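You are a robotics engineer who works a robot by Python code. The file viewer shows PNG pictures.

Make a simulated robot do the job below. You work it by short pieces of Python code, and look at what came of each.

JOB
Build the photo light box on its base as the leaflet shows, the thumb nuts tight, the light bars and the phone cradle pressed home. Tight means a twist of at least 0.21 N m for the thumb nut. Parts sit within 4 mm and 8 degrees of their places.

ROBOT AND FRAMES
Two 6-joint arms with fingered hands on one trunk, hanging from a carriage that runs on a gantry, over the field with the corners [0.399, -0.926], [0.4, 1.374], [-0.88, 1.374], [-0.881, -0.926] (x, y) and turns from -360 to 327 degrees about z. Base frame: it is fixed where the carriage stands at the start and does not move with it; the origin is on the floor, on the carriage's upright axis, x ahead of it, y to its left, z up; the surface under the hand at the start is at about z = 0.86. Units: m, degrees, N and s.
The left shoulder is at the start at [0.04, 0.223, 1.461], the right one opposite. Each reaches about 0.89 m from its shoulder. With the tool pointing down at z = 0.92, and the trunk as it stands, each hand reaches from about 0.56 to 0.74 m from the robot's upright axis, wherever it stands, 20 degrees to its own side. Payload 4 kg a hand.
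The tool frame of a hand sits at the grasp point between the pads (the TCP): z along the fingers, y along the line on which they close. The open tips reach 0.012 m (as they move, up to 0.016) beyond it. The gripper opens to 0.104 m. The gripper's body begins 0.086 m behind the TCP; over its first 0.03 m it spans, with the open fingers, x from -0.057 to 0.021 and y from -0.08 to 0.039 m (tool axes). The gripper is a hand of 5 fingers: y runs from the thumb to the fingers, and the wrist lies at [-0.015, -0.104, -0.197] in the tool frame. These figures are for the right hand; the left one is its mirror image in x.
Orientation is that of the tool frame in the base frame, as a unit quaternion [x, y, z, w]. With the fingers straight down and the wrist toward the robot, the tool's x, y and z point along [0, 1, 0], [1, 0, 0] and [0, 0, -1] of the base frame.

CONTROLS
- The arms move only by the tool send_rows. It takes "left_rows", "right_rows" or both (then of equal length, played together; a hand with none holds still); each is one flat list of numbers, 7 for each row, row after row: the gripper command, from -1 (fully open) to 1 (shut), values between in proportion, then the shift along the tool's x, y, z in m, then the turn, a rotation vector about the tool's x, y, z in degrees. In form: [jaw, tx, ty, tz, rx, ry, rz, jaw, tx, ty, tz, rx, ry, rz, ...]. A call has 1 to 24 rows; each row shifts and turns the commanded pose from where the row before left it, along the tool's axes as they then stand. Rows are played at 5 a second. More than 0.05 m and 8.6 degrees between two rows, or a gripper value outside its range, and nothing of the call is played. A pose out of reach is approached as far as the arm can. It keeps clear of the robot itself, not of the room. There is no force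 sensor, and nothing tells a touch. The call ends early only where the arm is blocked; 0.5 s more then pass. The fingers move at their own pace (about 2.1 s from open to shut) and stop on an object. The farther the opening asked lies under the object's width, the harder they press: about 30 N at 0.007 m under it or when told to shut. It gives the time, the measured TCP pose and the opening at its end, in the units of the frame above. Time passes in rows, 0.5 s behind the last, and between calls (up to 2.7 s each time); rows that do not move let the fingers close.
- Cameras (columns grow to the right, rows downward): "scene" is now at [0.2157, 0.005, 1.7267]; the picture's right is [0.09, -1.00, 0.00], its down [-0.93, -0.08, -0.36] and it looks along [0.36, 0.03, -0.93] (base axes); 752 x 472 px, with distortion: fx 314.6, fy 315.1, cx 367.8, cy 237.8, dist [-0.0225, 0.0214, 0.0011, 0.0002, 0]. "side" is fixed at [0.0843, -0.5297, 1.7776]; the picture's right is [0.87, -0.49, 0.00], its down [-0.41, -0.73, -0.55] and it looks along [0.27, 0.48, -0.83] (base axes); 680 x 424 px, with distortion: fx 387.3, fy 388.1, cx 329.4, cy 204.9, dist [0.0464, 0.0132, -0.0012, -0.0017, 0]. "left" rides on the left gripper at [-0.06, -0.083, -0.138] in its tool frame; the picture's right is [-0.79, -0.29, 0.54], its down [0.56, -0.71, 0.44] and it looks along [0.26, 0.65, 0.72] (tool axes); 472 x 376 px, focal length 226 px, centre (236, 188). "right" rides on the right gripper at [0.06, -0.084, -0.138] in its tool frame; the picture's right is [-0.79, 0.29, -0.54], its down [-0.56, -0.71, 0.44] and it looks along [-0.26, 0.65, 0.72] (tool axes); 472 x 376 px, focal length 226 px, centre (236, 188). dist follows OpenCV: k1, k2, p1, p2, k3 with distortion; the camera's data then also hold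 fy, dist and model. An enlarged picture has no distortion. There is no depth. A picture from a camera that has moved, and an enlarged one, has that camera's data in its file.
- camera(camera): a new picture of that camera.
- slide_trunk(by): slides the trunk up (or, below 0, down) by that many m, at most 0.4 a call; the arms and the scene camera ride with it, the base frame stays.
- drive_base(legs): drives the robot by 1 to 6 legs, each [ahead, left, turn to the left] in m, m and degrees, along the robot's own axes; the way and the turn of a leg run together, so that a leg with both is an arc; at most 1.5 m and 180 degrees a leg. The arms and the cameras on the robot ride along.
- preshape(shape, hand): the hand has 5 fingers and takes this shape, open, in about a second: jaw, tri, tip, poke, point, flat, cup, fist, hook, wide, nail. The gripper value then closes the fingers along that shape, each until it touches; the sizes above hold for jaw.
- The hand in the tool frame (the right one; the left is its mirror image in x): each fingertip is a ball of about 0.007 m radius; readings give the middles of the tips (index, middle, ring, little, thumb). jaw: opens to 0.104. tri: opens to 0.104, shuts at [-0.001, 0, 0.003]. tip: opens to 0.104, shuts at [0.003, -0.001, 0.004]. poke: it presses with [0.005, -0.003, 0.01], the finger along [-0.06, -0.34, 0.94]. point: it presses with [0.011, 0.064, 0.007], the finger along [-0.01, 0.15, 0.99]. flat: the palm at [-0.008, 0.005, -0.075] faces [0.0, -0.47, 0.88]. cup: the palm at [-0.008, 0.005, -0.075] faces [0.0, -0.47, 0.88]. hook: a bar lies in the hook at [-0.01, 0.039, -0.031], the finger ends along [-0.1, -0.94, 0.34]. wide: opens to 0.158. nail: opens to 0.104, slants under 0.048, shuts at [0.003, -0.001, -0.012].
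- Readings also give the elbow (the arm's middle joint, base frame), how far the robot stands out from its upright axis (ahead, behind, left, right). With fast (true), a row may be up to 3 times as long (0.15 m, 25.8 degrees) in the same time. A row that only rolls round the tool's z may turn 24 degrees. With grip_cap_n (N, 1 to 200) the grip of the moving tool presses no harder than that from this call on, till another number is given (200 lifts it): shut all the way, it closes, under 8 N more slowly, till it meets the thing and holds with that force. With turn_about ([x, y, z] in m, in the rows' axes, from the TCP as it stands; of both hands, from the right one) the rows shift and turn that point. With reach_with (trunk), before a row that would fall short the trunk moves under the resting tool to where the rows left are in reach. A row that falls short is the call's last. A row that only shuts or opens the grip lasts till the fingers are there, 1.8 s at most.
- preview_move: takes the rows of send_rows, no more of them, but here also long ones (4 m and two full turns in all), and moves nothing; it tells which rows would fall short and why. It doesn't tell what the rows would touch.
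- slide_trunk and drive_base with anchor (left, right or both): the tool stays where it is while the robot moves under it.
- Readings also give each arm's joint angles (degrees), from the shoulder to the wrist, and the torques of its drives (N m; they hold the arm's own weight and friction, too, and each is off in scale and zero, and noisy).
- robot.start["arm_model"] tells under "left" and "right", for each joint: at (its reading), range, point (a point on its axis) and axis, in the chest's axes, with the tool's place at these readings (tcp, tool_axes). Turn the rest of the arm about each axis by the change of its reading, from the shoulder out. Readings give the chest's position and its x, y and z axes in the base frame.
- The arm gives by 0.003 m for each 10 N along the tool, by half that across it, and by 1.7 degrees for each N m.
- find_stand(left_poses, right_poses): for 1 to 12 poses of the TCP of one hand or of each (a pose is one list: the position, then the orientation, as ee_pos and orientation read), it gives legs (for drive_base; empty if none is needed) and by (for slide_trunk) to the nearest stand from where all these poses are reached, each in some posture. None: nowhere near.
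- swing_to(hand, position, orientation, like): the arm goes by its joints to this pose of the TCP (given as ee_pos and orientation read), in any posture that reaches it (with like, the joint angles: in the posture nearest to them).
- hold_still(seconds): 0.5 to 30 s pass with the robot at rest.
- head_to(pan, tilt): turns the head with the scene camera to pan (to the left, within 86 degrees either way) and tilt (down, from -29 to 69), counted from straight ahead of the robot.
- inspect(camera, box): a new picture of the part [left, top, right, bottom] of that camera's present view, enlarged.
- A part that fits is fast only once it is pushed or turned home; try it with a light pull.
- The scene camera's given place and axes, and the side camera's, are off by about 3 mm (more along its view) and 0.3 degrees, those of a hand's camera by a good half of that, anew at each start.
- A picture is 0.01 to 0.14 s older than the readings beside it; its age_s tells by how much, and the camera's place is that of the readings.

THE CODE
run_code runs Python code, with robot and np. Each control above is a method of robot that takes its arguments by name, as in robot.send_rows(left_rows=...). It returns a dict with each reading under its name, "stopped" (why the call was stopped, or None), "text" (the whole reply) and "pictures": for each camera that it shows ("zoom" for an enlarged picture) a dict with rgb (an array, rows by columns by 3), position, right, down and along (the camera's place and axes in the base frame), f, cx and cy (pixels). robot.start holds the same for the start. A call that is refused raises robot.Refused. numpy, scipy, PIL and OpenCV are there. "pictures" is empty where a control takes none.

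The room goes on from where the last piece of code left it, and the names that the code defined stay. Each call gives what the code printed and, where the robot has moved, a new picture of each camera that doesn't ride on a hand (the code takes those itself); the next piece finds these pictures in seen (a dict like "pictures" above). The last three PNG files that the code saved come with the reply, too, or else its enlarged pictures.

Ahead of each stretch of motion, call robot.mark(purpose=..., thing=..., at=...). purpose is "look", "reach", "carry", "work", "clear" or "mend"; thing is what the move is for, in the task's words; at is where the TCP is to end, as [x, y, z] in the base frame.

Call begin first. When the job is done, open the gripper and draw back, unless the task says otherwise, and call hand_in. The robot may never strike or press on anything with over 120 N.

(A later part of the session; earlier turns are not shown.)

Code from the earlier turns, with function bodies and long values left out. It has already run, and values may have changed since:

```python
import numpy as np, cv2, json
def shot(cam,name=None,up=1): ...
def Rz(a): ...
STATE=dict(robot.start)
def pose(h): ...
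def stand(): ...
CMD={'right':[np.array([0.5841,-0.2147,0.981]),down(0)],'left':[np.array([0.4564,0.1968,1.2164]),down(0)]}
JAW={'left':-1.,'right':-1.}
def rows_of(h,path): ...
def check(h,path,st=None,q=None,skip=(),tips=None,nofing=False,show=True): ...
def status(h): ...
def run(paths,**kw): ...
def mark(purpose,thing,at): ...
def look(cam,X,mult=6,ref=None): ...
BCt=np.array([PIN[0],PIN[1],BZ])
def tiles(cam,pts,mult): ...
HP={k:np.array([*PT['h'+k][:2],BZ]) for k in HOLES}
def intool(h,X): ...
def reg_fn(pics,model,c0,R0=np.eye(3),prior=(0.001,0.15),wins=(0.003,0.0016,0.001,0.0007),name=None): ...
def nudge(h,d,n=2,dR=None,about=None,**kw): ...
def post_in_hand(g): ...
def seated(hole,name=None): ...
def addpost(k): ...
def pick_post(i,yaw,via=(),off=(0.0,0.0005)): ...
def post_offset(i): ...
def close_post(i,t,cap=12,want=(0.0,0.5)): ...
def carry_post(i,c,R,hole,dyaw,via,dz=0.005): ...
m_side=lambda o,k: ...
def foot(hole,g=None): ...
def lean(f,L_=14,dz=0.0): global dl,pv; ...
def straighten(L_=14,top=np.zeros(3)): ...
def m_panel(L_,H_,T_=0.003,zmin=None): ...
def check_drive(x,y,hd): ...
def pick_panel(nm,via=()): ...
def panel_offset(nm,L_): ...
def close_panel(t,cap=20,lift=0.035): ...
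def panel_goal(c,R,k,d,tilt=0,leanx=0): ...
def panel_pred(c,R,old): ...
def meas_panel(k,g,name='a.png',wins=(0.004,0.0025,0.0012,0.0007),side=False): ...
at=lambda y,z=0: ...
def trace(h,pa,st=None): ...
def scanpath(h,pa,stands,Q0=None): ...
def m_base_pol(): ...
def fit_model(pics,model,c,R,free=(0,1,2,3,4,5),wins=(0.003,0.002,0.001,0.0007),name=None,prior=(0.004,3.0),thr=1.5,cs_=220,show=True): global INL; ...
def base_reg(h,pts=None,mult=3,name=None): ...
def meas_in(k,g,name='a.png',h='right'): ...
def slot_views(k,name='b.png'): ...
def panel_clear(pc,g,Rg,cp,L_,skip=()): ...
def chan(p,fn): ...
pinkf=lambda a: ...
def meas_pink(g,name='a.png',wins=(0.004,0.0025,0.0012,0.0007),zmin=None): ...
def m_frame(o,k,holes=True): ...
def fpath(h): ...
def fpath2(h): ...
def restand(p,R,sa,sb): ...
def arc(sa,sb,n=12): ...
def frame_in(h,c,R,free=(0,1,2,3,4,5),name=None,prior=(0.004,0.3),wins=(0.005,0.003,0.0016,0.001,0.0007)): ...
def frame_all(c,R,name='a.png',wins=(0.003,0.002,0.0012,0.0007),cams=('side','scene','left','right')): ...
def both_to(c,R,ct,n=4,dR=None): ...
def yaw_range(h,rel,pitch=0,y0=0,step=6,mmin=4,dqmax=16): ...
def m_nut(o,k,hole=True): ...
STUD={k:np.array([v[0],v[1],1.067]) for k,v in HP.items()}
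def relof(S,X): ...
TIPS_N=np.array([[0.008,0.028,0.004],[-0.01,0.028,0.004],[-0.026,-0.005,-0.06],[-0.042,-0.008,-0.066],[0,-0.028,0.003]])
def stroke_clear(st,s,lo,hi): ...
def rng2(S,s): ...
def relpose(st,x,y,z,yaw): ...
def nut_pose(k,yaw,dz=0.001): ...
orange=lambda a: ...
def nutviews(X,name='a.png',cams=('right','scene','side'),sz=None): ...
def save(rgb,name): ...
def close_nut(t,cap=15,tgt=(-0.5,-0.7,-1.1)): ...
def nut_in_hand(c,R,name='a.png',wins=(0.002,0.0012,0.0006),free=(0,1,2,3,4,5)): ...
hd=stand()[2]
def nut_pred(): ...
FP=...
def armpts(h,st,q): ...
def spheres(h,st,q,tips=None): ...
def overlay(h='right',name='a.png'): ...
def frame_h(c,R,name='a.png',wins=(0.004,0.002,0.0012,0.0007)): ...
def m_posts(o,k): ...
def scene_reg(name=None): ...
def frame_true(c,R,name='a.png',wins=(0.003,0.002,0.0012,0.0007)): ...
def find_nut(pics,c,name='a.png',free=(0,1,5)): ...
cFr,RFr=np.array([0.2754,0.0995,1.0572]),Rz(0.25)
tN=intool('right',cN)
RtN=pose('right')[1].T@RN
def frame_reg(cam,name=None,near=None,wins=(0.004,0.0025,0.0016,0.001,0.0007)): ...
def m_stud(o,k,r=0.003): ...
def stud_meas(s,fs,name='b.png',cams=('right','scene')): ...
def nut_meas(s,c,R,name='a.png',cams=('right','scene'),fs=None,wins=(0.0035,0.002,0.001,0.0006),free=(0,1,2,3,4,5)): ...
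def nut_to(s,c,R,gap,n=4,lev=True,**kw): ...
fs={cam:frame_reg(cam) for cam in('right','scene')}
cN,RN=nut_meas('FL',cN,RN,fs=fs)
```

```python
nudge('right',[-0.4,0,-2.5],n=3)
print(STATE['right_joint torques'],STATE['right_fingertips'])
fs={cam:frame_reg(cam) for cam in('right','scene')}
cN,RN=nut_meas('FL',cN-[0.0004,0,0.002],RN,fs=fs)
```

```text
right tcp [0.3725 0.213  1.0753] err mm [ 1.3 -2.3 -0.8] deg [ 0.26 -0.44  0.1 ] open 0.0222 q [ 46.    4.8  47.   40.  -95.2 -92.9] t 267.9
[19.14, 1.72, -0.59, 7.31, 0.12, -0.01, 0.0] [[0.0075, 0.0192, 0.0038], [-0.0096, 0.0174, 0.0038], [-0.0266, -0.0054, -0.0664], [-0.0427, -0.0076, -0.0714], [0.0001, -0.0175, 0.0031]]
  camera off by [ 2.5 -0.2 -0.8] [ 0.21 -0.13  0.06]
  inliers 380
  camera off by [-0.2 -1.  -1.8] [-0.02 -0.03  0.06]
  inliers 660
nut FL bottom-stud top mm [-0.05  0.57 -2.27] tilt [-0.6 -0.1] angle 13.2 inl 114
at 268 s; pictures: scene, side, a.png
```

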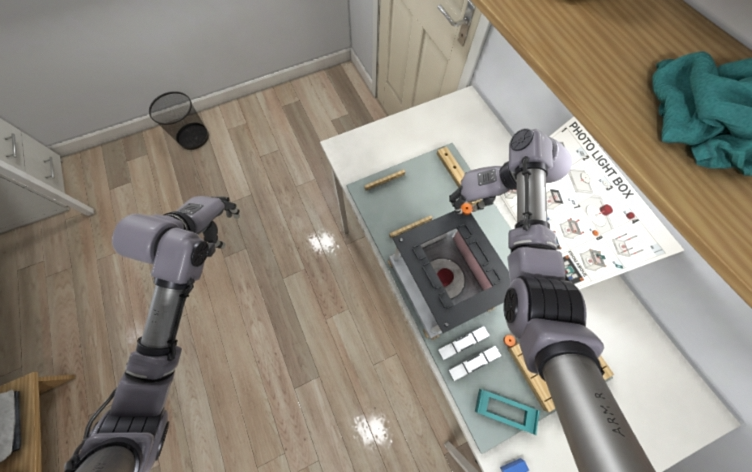

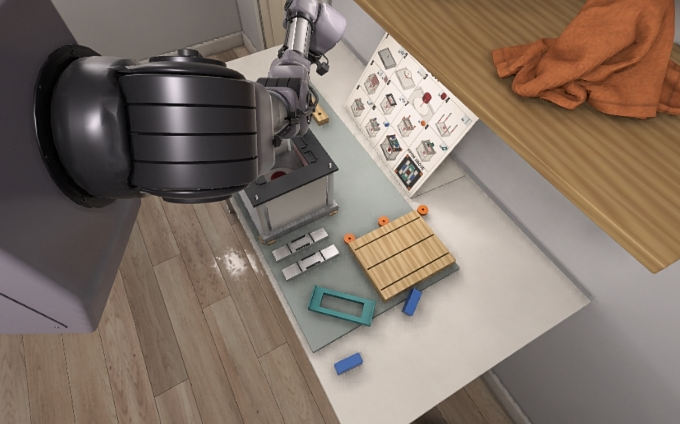

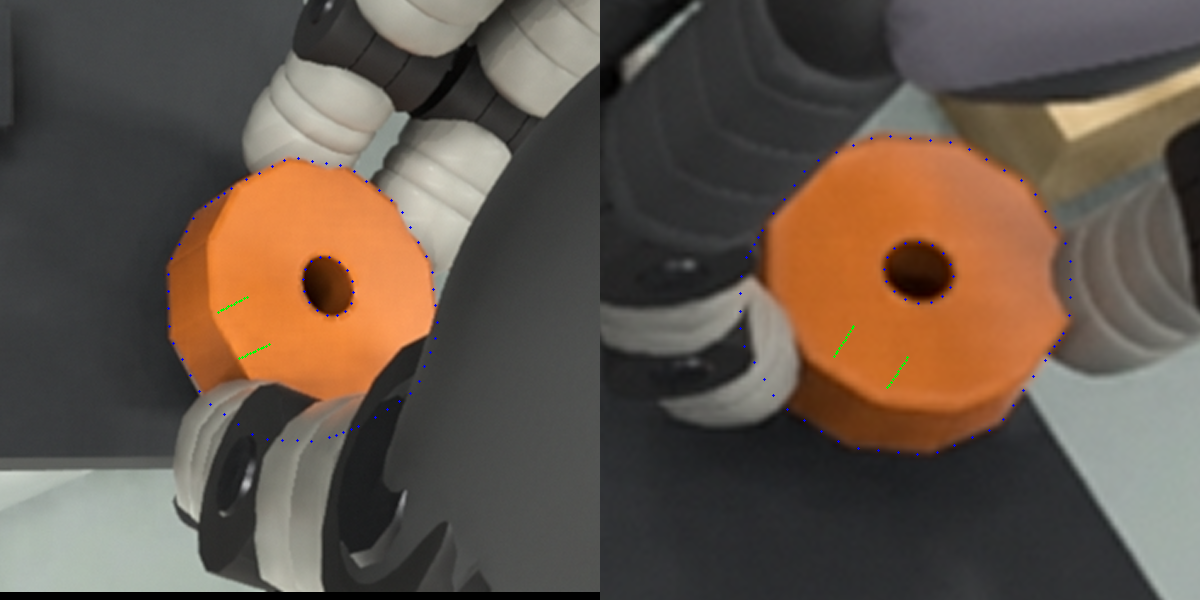

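```python
nudge('right',[0,-0.2,-2.5],n=3)
print(STATE['right_joint torques'],STATE['right_fingertips'])
fs={cam:frame_reg(cam) for cam in('right','scene')}
cN,RN=nut_meas('FL',cN-[0.0,0,0.002],RN,fs=fs)
```

```text
right tcp [0.3728 0.2143 1.0738] err mm [ 1.6 -0.8  0.2] deg [ 0.35 -0.38  0.1 ] open 0.0222 q [ 46.2   4.8  46.3  40.  -94.8 -93.3] t 268.7
[19.48, 1.09, -0.38, 6.51, 0.1, 0.05, -0.02] [[0.0075, 0.0192, 0.0038], [-0.0096, 0.0174, 0.0038], [-0.0266, -0.0054, -0.0664], [-0.0427, -0.0076, -0.0714], [0.0001, -0.0175, 0.0031]]
  camera off by [ 2.3 -3.3 -0.7] [ 0.19 -0.13  0.03]
  inliers 373
  camera off by [-0.2 -1.  -1.6] [-0.02 -0.03  0.07]
  inliers 670
nut FL bottom-stud top mm [ 0.24  0.33 -4.98] tilt [0.5 0.7] angle 14.0 inl 112
at 269 s; pictures: scene, side, a.png
```

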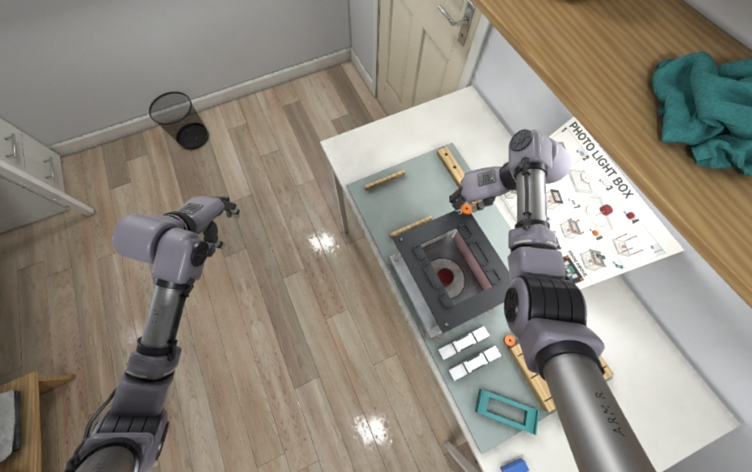

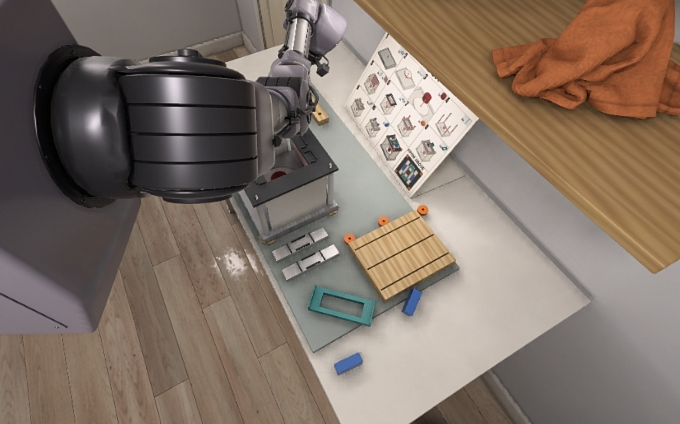

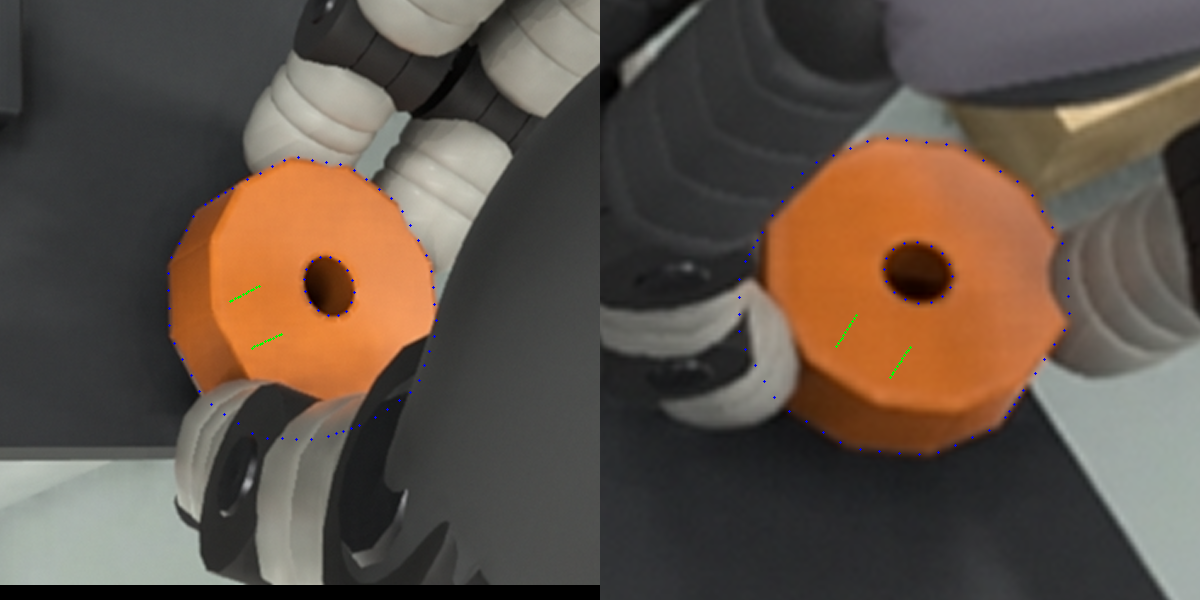

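```python
nudge('right',[0,0,-2.0],n=2)
print(STATE['right_joint torques'],STATE['right_fingertips'])
fs={cam:frame_reg(cam) for cam in('right','scene')}
cN,RN=nut_meas('FL',cN-[0.0,0,0.001],RN,fs=fs)
```

```text
right tcp [0.3725 0.2148 1.0729] err mm [ 1.3 -0.3  1.3] deg [ 0.35 -0.38  0.1 ] open 0.0223 q [ 46.4   4.7  45.9  39.9 -94.5 -93.4] t 269.2
[17.25, 1.1, -0.16, 6.3, -0.16, 0.1, 0.04] [[0.0075, 0.0192, 0.0038], [-0.011, 0.0179, 0.0038], [-0.0266, -0.0054, -0.0664], [-0.0427, -0.0076, -0.0714], [0.0001, -0.0175, 0.0031]]
  camera off by [ 1.9 -1.7 -1.8] [ 0.2  -0.1  -0.08]
  inliers 376
  camera off by [-0.3 -0.4 -1. ] [-0.01 -0.1   0.07]
  inliers 662
nut FL bottom-stud top mm [ 0.09  0.51 -5.12] tilt [0.9 0.6] angle 14.6 inl 110
at 269 s; pictures: scene, side, a.png
```

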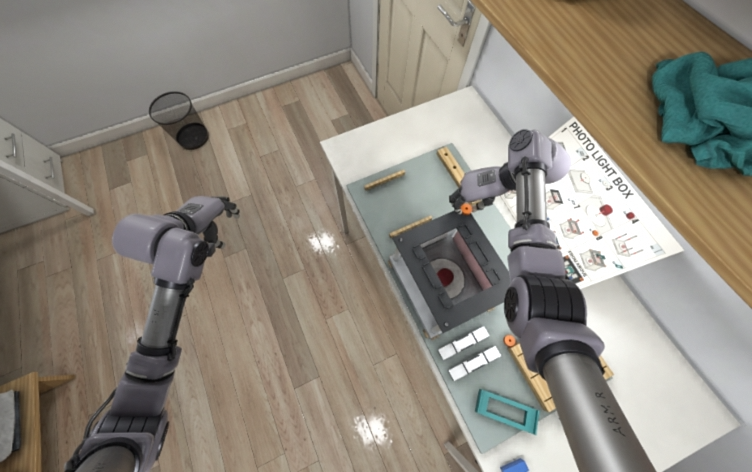

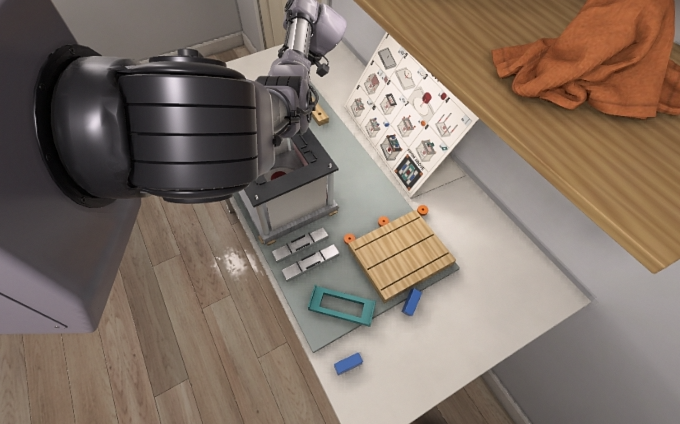

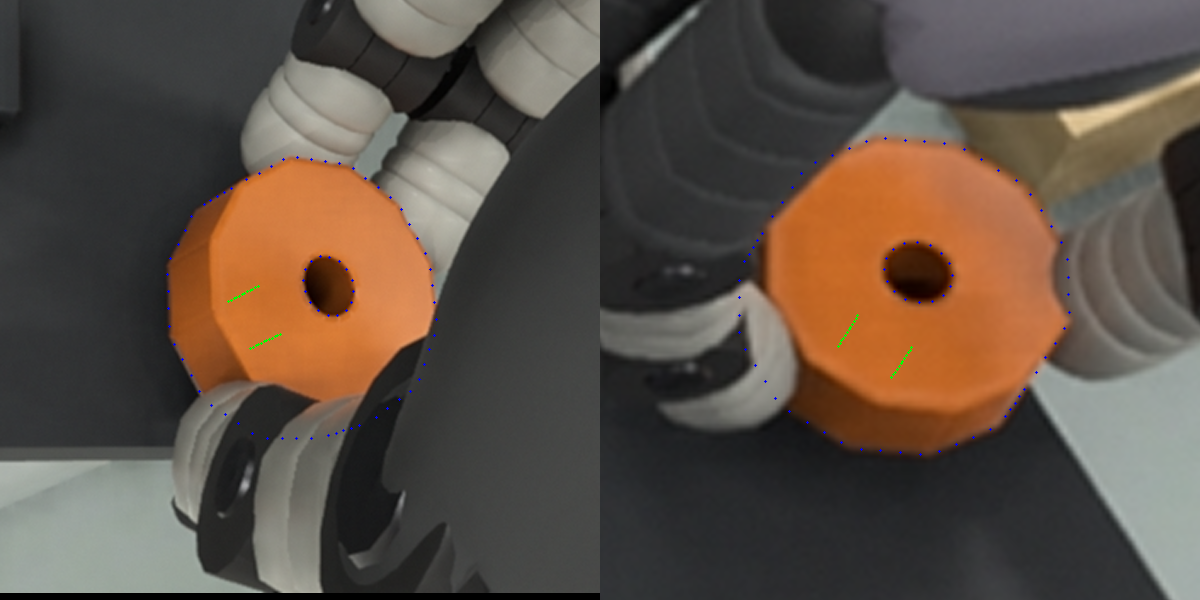

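```python
p_,R_=pose('right')
c0,R0n=nut_in_hand(p_+R_@tN,R_@RtN)
print(tN)
def yaw_of(R): return np.degrees(np.arctan2(R[1,1],R[0,1]))
print(yaw_of(CMD['right'][1]),hd,stand())
def stroke_path(dyaw,piv,dz=0,step=14,jaw=None,dxy=(0,0),start=None,h='right'):
    p0,R0=start if start else CMD[h];c=p0+R0@piv;N=max(2,int(np.ceil(abs(dyaw)/step+1)))
    t=np.arange(1,N+1)/N;a=min(0.5,1.0/N)
    s=np.where(t<a,t*t/(2*a),np.where(t>1-a,1-a-(1-t)**2/(2*a),t-a/2))/(1-a)
    return [(c+np.array([dxy[0],dxy[1],dz])*u/1000-Rz(dyaw*u)@R0@piv,Rz(dyaw*u)@R0,JAW[h] if jaw is None else jaw) for u in s]
piv=intool('right',c0)
pa=stroke_path(-192,piv,-1,step=8)
check('right',pa,skip=('postFL','top','box'),tips=TIPS_N,nofing=True)
pv=robot.preview_move(right_rows=rows_of('right',stroke_path(-192,piv,-1,step=12)))
print(pv['text'])
```

```text
fit [0.3732 0.2132 1.0735] rot [-0.46  0.71 13.3 ] ['57/74']
in tool [ 1.08 -1.36 -0.61] axis in tool (deg) [1.5 0.6]
[ 0.0014 -0.0006 -0.0016]
152.1581341234732 60.15846743389229 [-0.1149 -0.1985 60.1585  1.5407]
right 25 rows; joint margin (7.4, 20, array([ 32., -16.,  54., -50., -83.,  84.])) clear (0.034, 'shelf', 'block', 0) max step 9.7 end [ 45. -15.  32. -44. -94. 115.]
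right hand would fall short: row 11, 12, 13, 14, 15, 16, 17 (row 11: the arm would meet the robot's body; short by 0.0 m and 5.0 degrees; another posture of the arm reaches the last pose; with reach_with the robot looks for a place from which the rows are in reach)
right fingertips at the last pose, as now bent (base frame): [[0.394, 0.203, 1.066], [0.382, 0.191, 1.067], [0.353, 0.192, 1.136], [0.342, 0.181, 1.141], [0.361, 0.221, 1.067]]
at 269 s; pictures: scene, side, a.png
```

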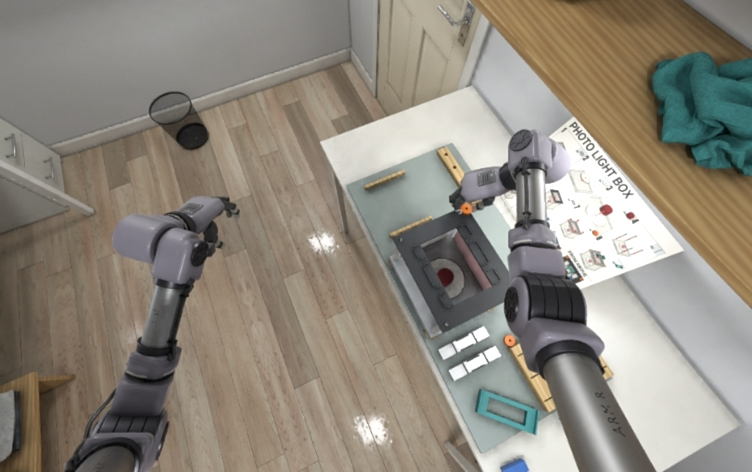

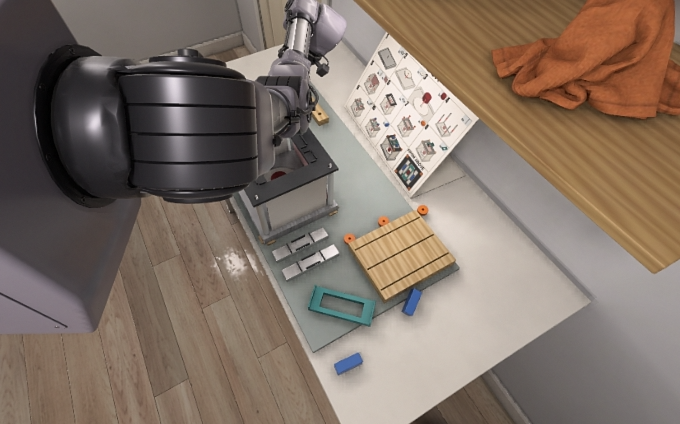

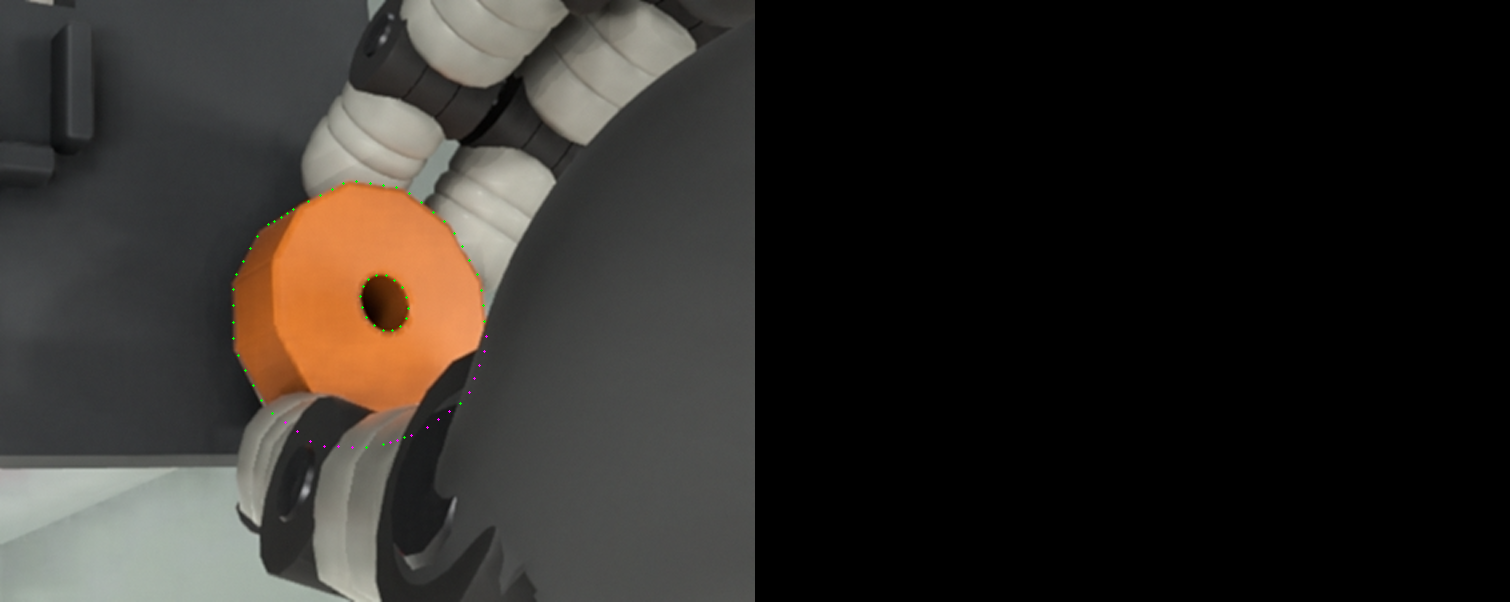

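```python
piv=np.array([0.0011,-0.0011,0.0])
pa=stroke_path(-112,piv,-0.6,step=8)
pv=robot.preview_move(right_rows=rows_of('right',pa));print(pv['text'][:200])
if 'fall short' not in pv['text']:
    mark('work','thumb nut',pa[-1][0])
    run({'right':pa})
    print(STATE['right_joint torques'],STATE['right_fingertips'])
    fs={cam:frame_reg(cam) for cam in('right','scene')}
    cN,RN=nut_meas('FL',cN-[0.0,0,0.0005],Rz(-112)@RN,fs=fs)
```

```text
every row is in reach
right fingertips at the last pose, as now bent (base frame): [[0.385, 0.229, 1.067], [0.395, 0.216, 1.069], [0.388, 0.188, 1.138], [0.397, 0.174, 1.143], [0.361, 0.2, 1.068]]
right tcp [0.3748 0.2124 1.0734] err mm [ 1.6 -1.1  2.4] deg [ 0.26 -0.56  0.15] open 0.0223 q [ 20.4 -11.3  78.3 -25.7 -64.4  24.3] t 272.6
[13.19, -1.92, -0.39, 6.89, -0.94, 0.54, 0.08] [[0.0075, 0.0192, 0.0038], [-0.011, 0.0179, 0.0038], [-0.0266, -0.0054, -0.0664], [-0.0427, -0.0076, -0.0714], [0.0001, -0.0175, 0.0031]]
  camera off by [ 0.5 -3.2 -0.9] [ 0.03 -0.07  0.74]
  inliers 69
  camera off by [ 1.5 -1.3 -0.4] [-0.17 -0.17  0.48]
  inliers 426
nut FL bottom-stud top mm [ 0.24  0.23 -4.47] tilt [ 1.9 -0.5] angle -97.4 inl 61
at 273 s; pictures: scene, side, a.png
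```

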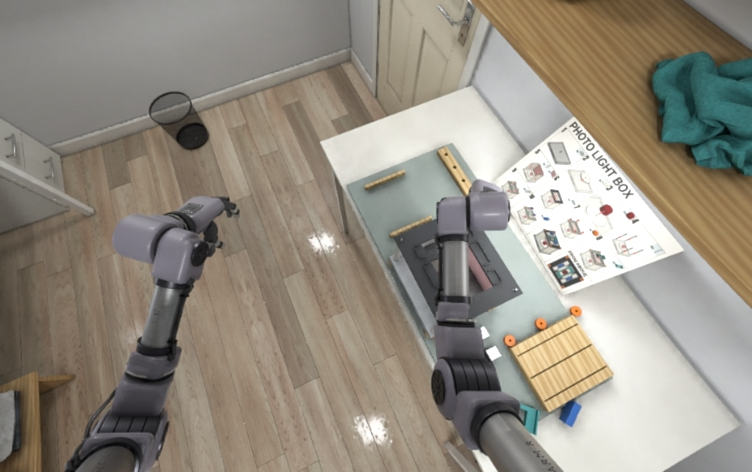

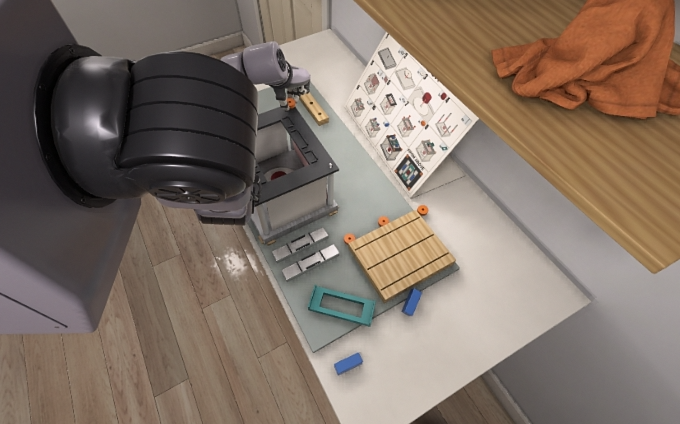

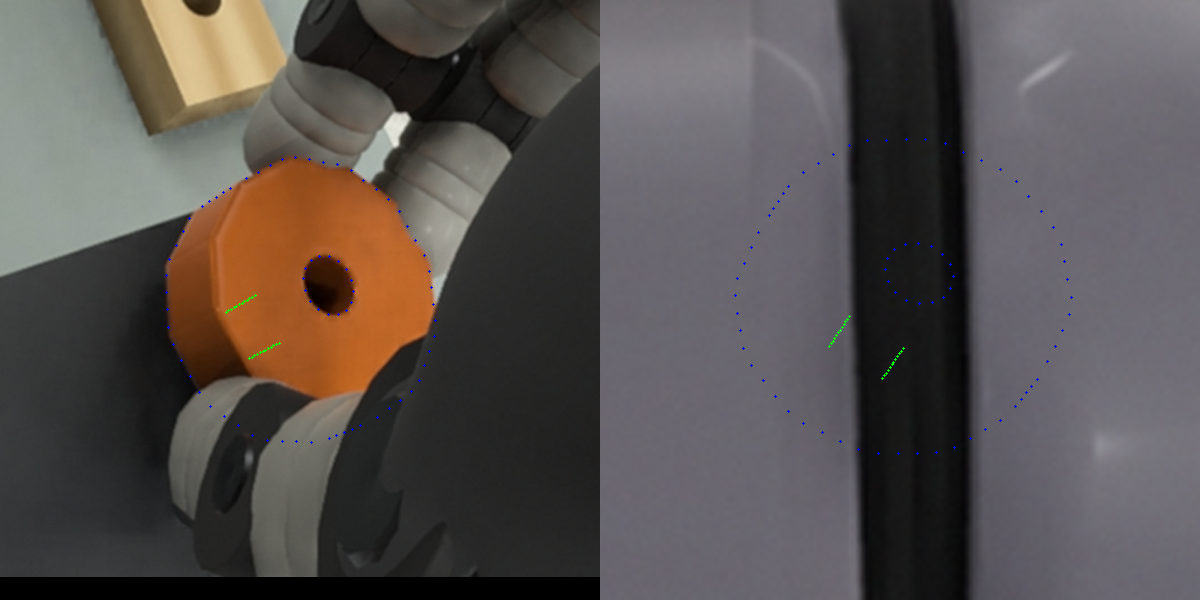

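```python
p=shot('right');save(cv2.resize(p['rgb'],None,fx=3,fy=3,interpolation=cv2.INTER_CUBIC),'b.png')
p2=look('side',cN-[0,0,0.01],6);save(cv2.resize(p2['rgb'],None,fx=2.5,fy=2.5,interpolation=cv2.INTER_CUBIC),'c.png')
```

```text
at 273 s; pictures: b.png, c.png
```

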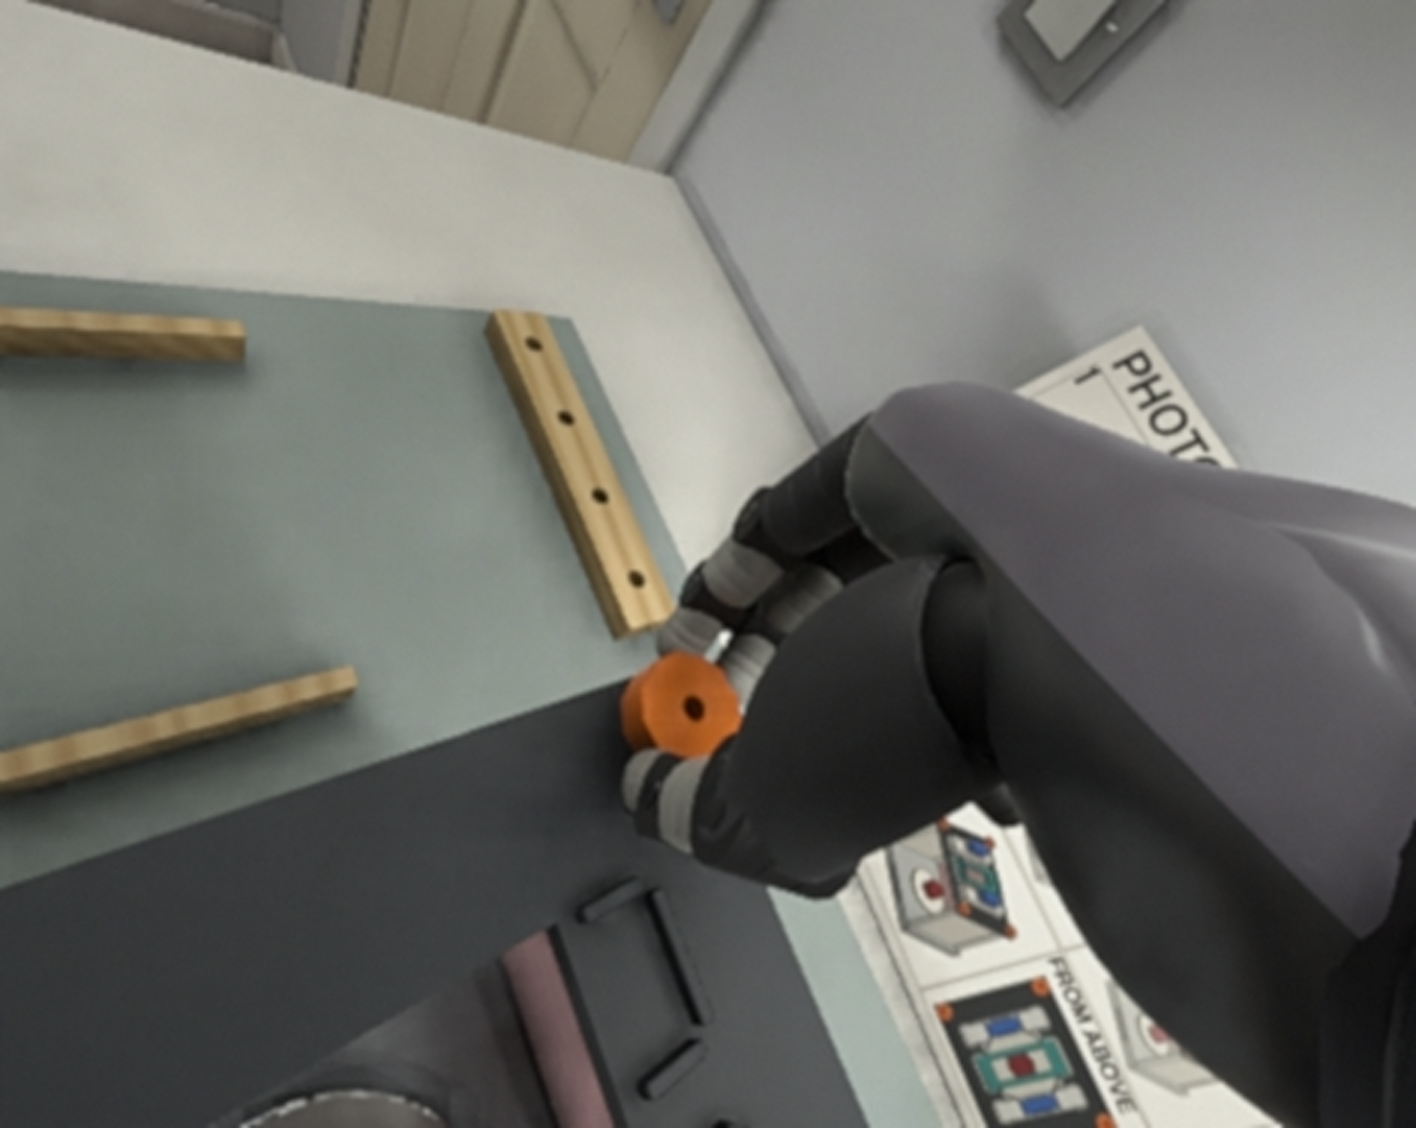

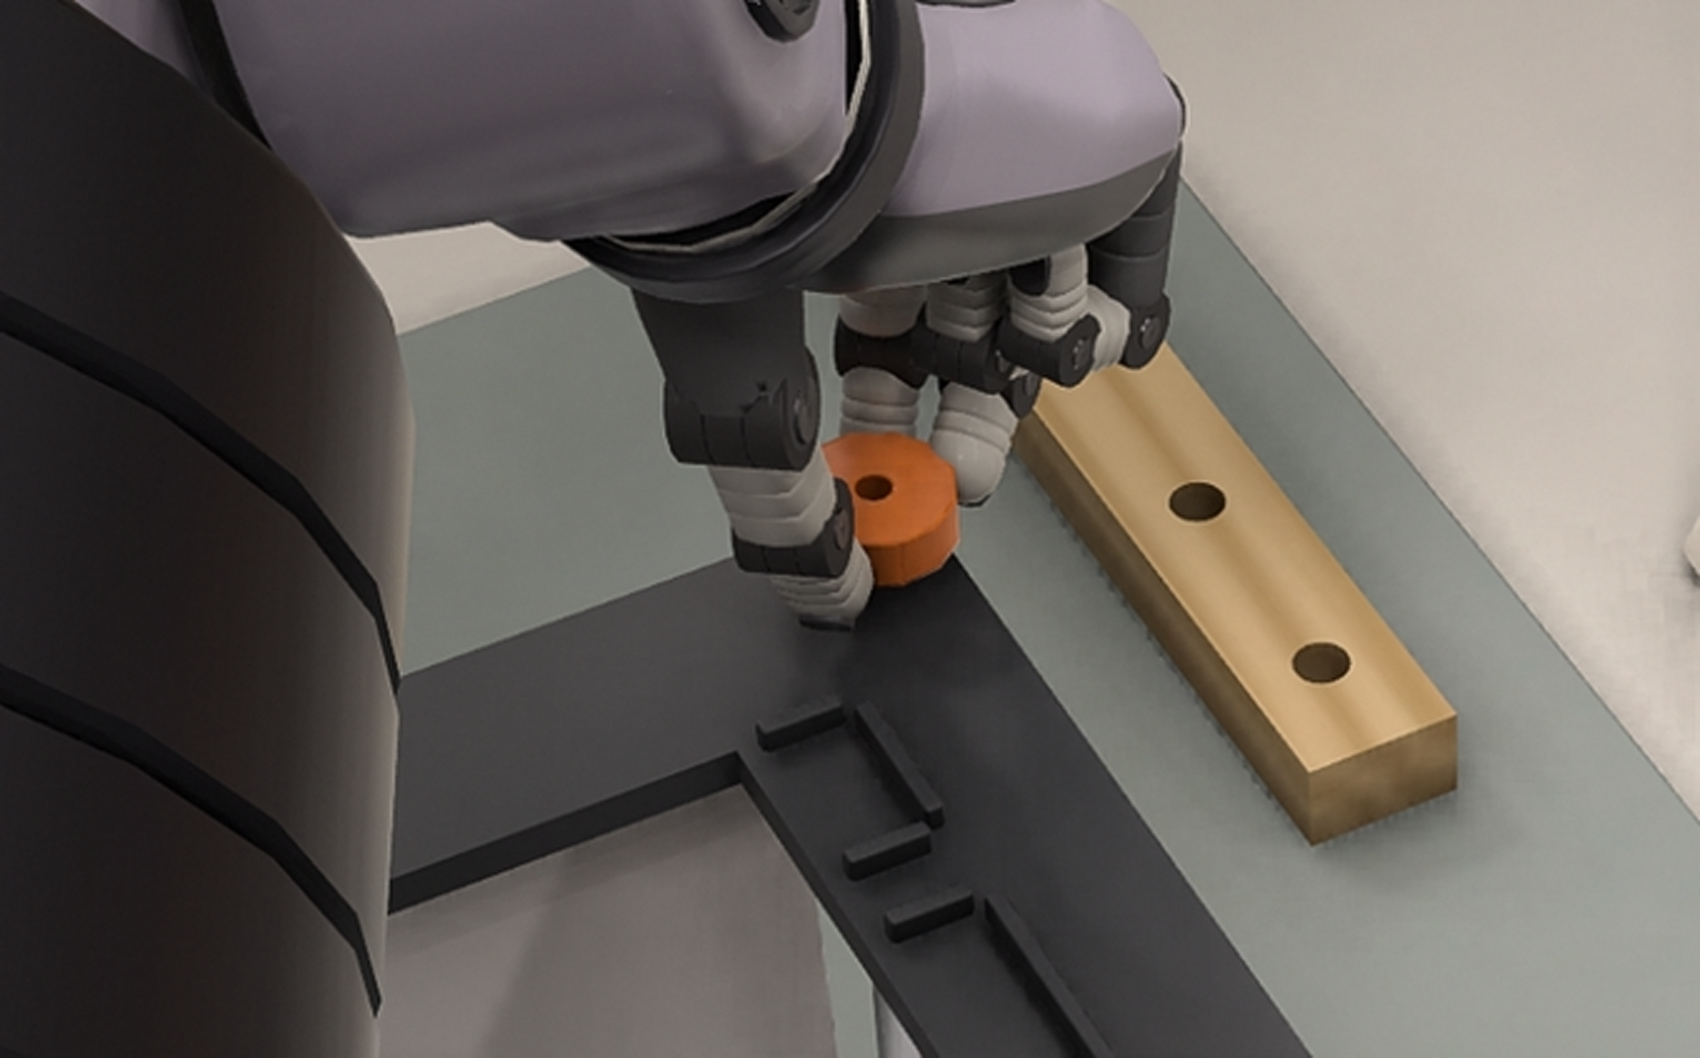

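```python
c1,R1=frame_true(cFr,RFr,name='a.png')
def nut_rel(s,c,R,cF,RF,cams=('right','side'),name='b.png',free=(0,1,2,3,4,5)):
    pics=[]
    for cam in cams:
        T=tiles(cam,[STUD[s]-[0,0,0.01]]+FP,2.5 if cam in('left','right') else 6)
        f=reg_fn(T,lambda o,k:m_frame(o,k,False),cF,RF,wins=(0.004,0.0025,0.0016,0.001,0.0007),prior=(0.0015,0.12 if cam=='right' else 0.03));print('  inliers',INL)
        pics.append(f(look(cam,c-[0,0,0.003],4 if cam=='right' else 6)))
    c,R=fit_model(pics,m_nut,c,R,free=free,wins=(0.002,0.0012,0.0006),prior=(0.003,3),name=name)
    print('nut bottom above frame mm',((c-R[:,2]*0.014-cF)@RF[:,2]*1000).round(2),'xy - HP',((c-R[:,2]*0.014-HP[s])[:2]*1000).round(1),'angle',round(np.degrees(np.arctan2(R[1,0],R[0,0])),1));return c,R
cN,RN=nut_rel('FL',cN,RN,c1,R1)
```

```text
camera off by [ 0.5 -0.1 -5.8] [ 0.   -0.02  0.01]
  inl 346
fit [0.2769 0.0981 1.0611] rot [ 1.35 -0.12 -0.31] ['46/434', '182/434', '128/434']
FL [  1.4  -0.9 -11. ]
FR [  0.1  -0.9 -16.4]
NL [  1.4   0.1 -11.4]
NR [  0.1   0.2 -16.8]
  camera off by [ 2.7 -1.8 -6.8] [ 0.1  -0.05  0.42]
  inliers 64
  camera off by [ 1.   3.6 -5.7] [ 0.14 -0.07 -0.03]
  inliers 519
fit [0.3732 0.2129 1.0778] rot [  3.29   0.56 -95.19] ['45/74', '15/74']
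nut bottom above frame mm -0.24 xy - HP [2.7 0.1] angle -95.2
at 273 s; pictures: a.png, b.png
```

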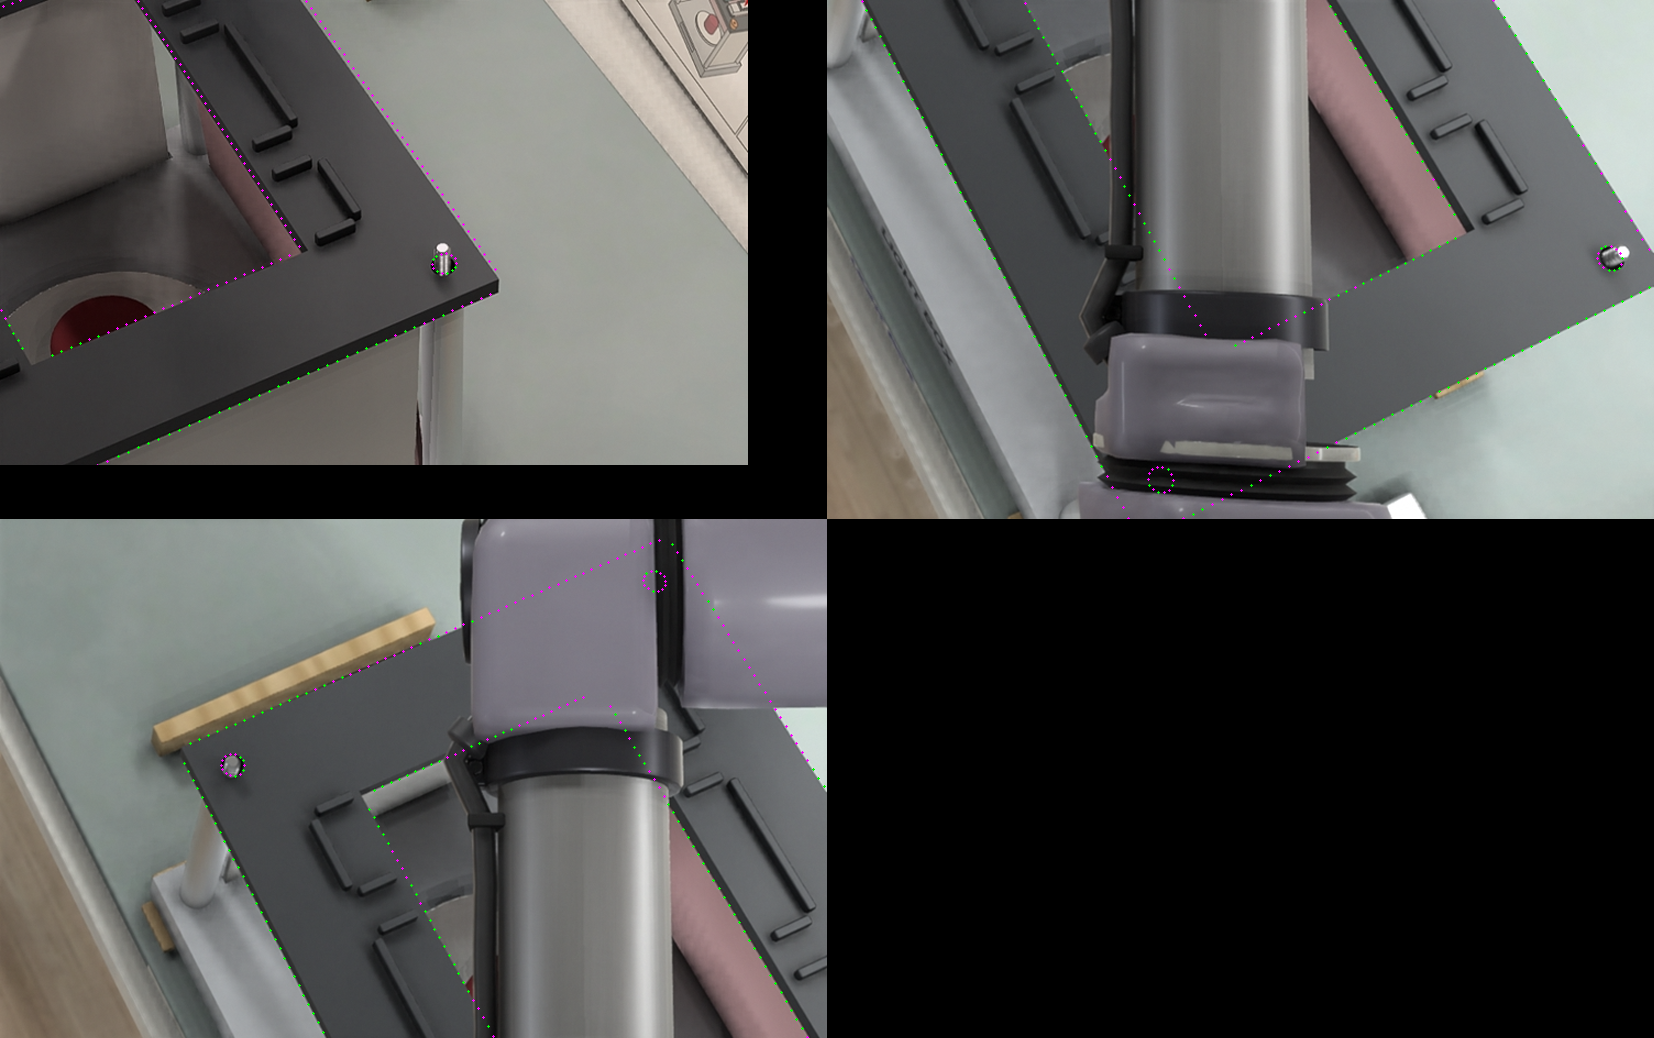

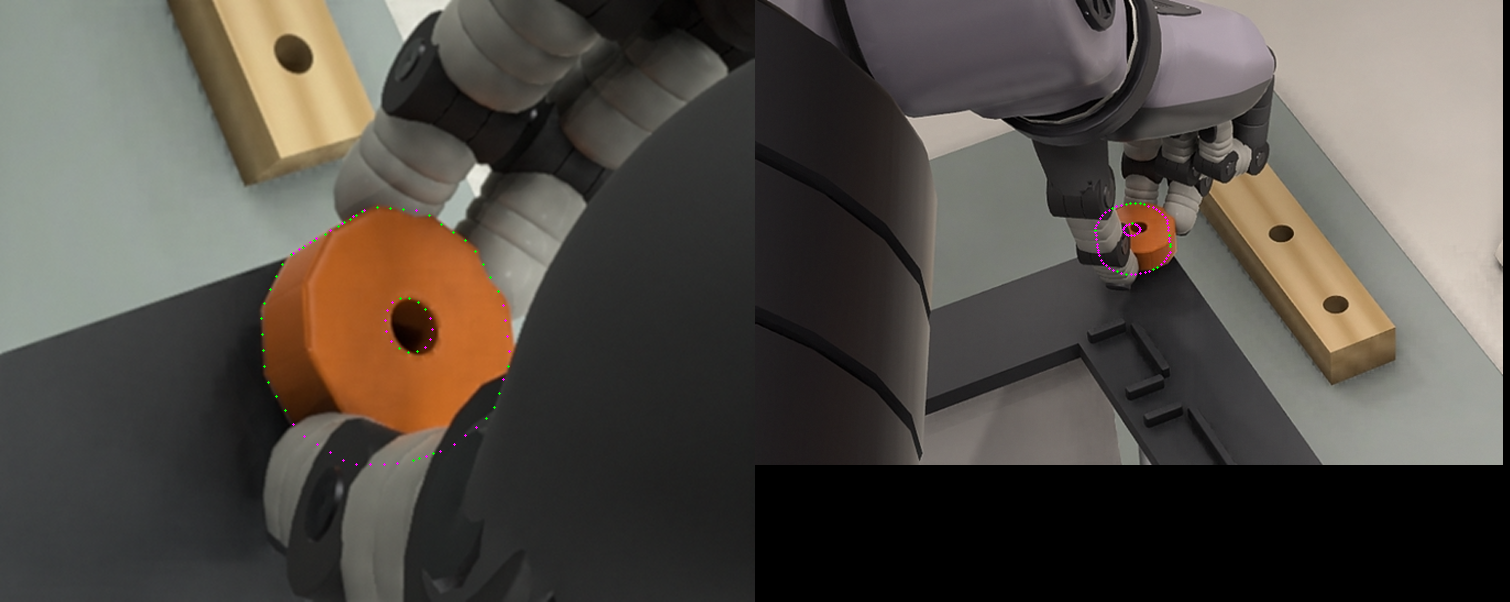

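```python
def frame_side(c,R,name='a.png'):
    pics=tiles('side',[c+np.array(v) for v in([0.08,-0.09,0],[0.07,0.09,0],[-0.05,-0.1,0])],6)
    c,R=fit_model(pics,lambda o,k:m_frame(o,k,False),c,R,free=(0,1,5),wins=(0.004,0.0025,0.0012,0.0007),prior=(0.003,1),name=name)
    print('frame - base centre mm',((c-BCt)[:2]*1000).round(1),'yaw',np.degrees(np.arctan2(R[1,0],R[0,0])).round(2));return c,R
c1,R1=frame_side(cFr,RFr)
cN,RN=nut_rel('FL',np.array([0.3735,0.213,1.0758]),Rz(-97),c1,R1)
```

```text
fit [0.2772 0.0989 1.0572] rot [ 0.    0.   -0.66] ['153/378', '116/378', '115/378']
frame - base centre mm [1.1 0.3] yaw -0.66
  camera off by [-1.8 -2.5 -0.7] [ 0.01 -0.03  0.13]
  inliers 65
  camera off by [ 0.5  1.1 -1.4] [-0.05 -0.   -0.03]
  inliers 685
fit [0.3758 0.2125 1.0757] rot [ -1.76   1.78 -97.46] ['55/74', '62/74']
nut bottom above frame mm 4.47 xy - HP [ 4.3 -0.9] angle -97.5
at 273 s; pictures: a.png, b.png
```

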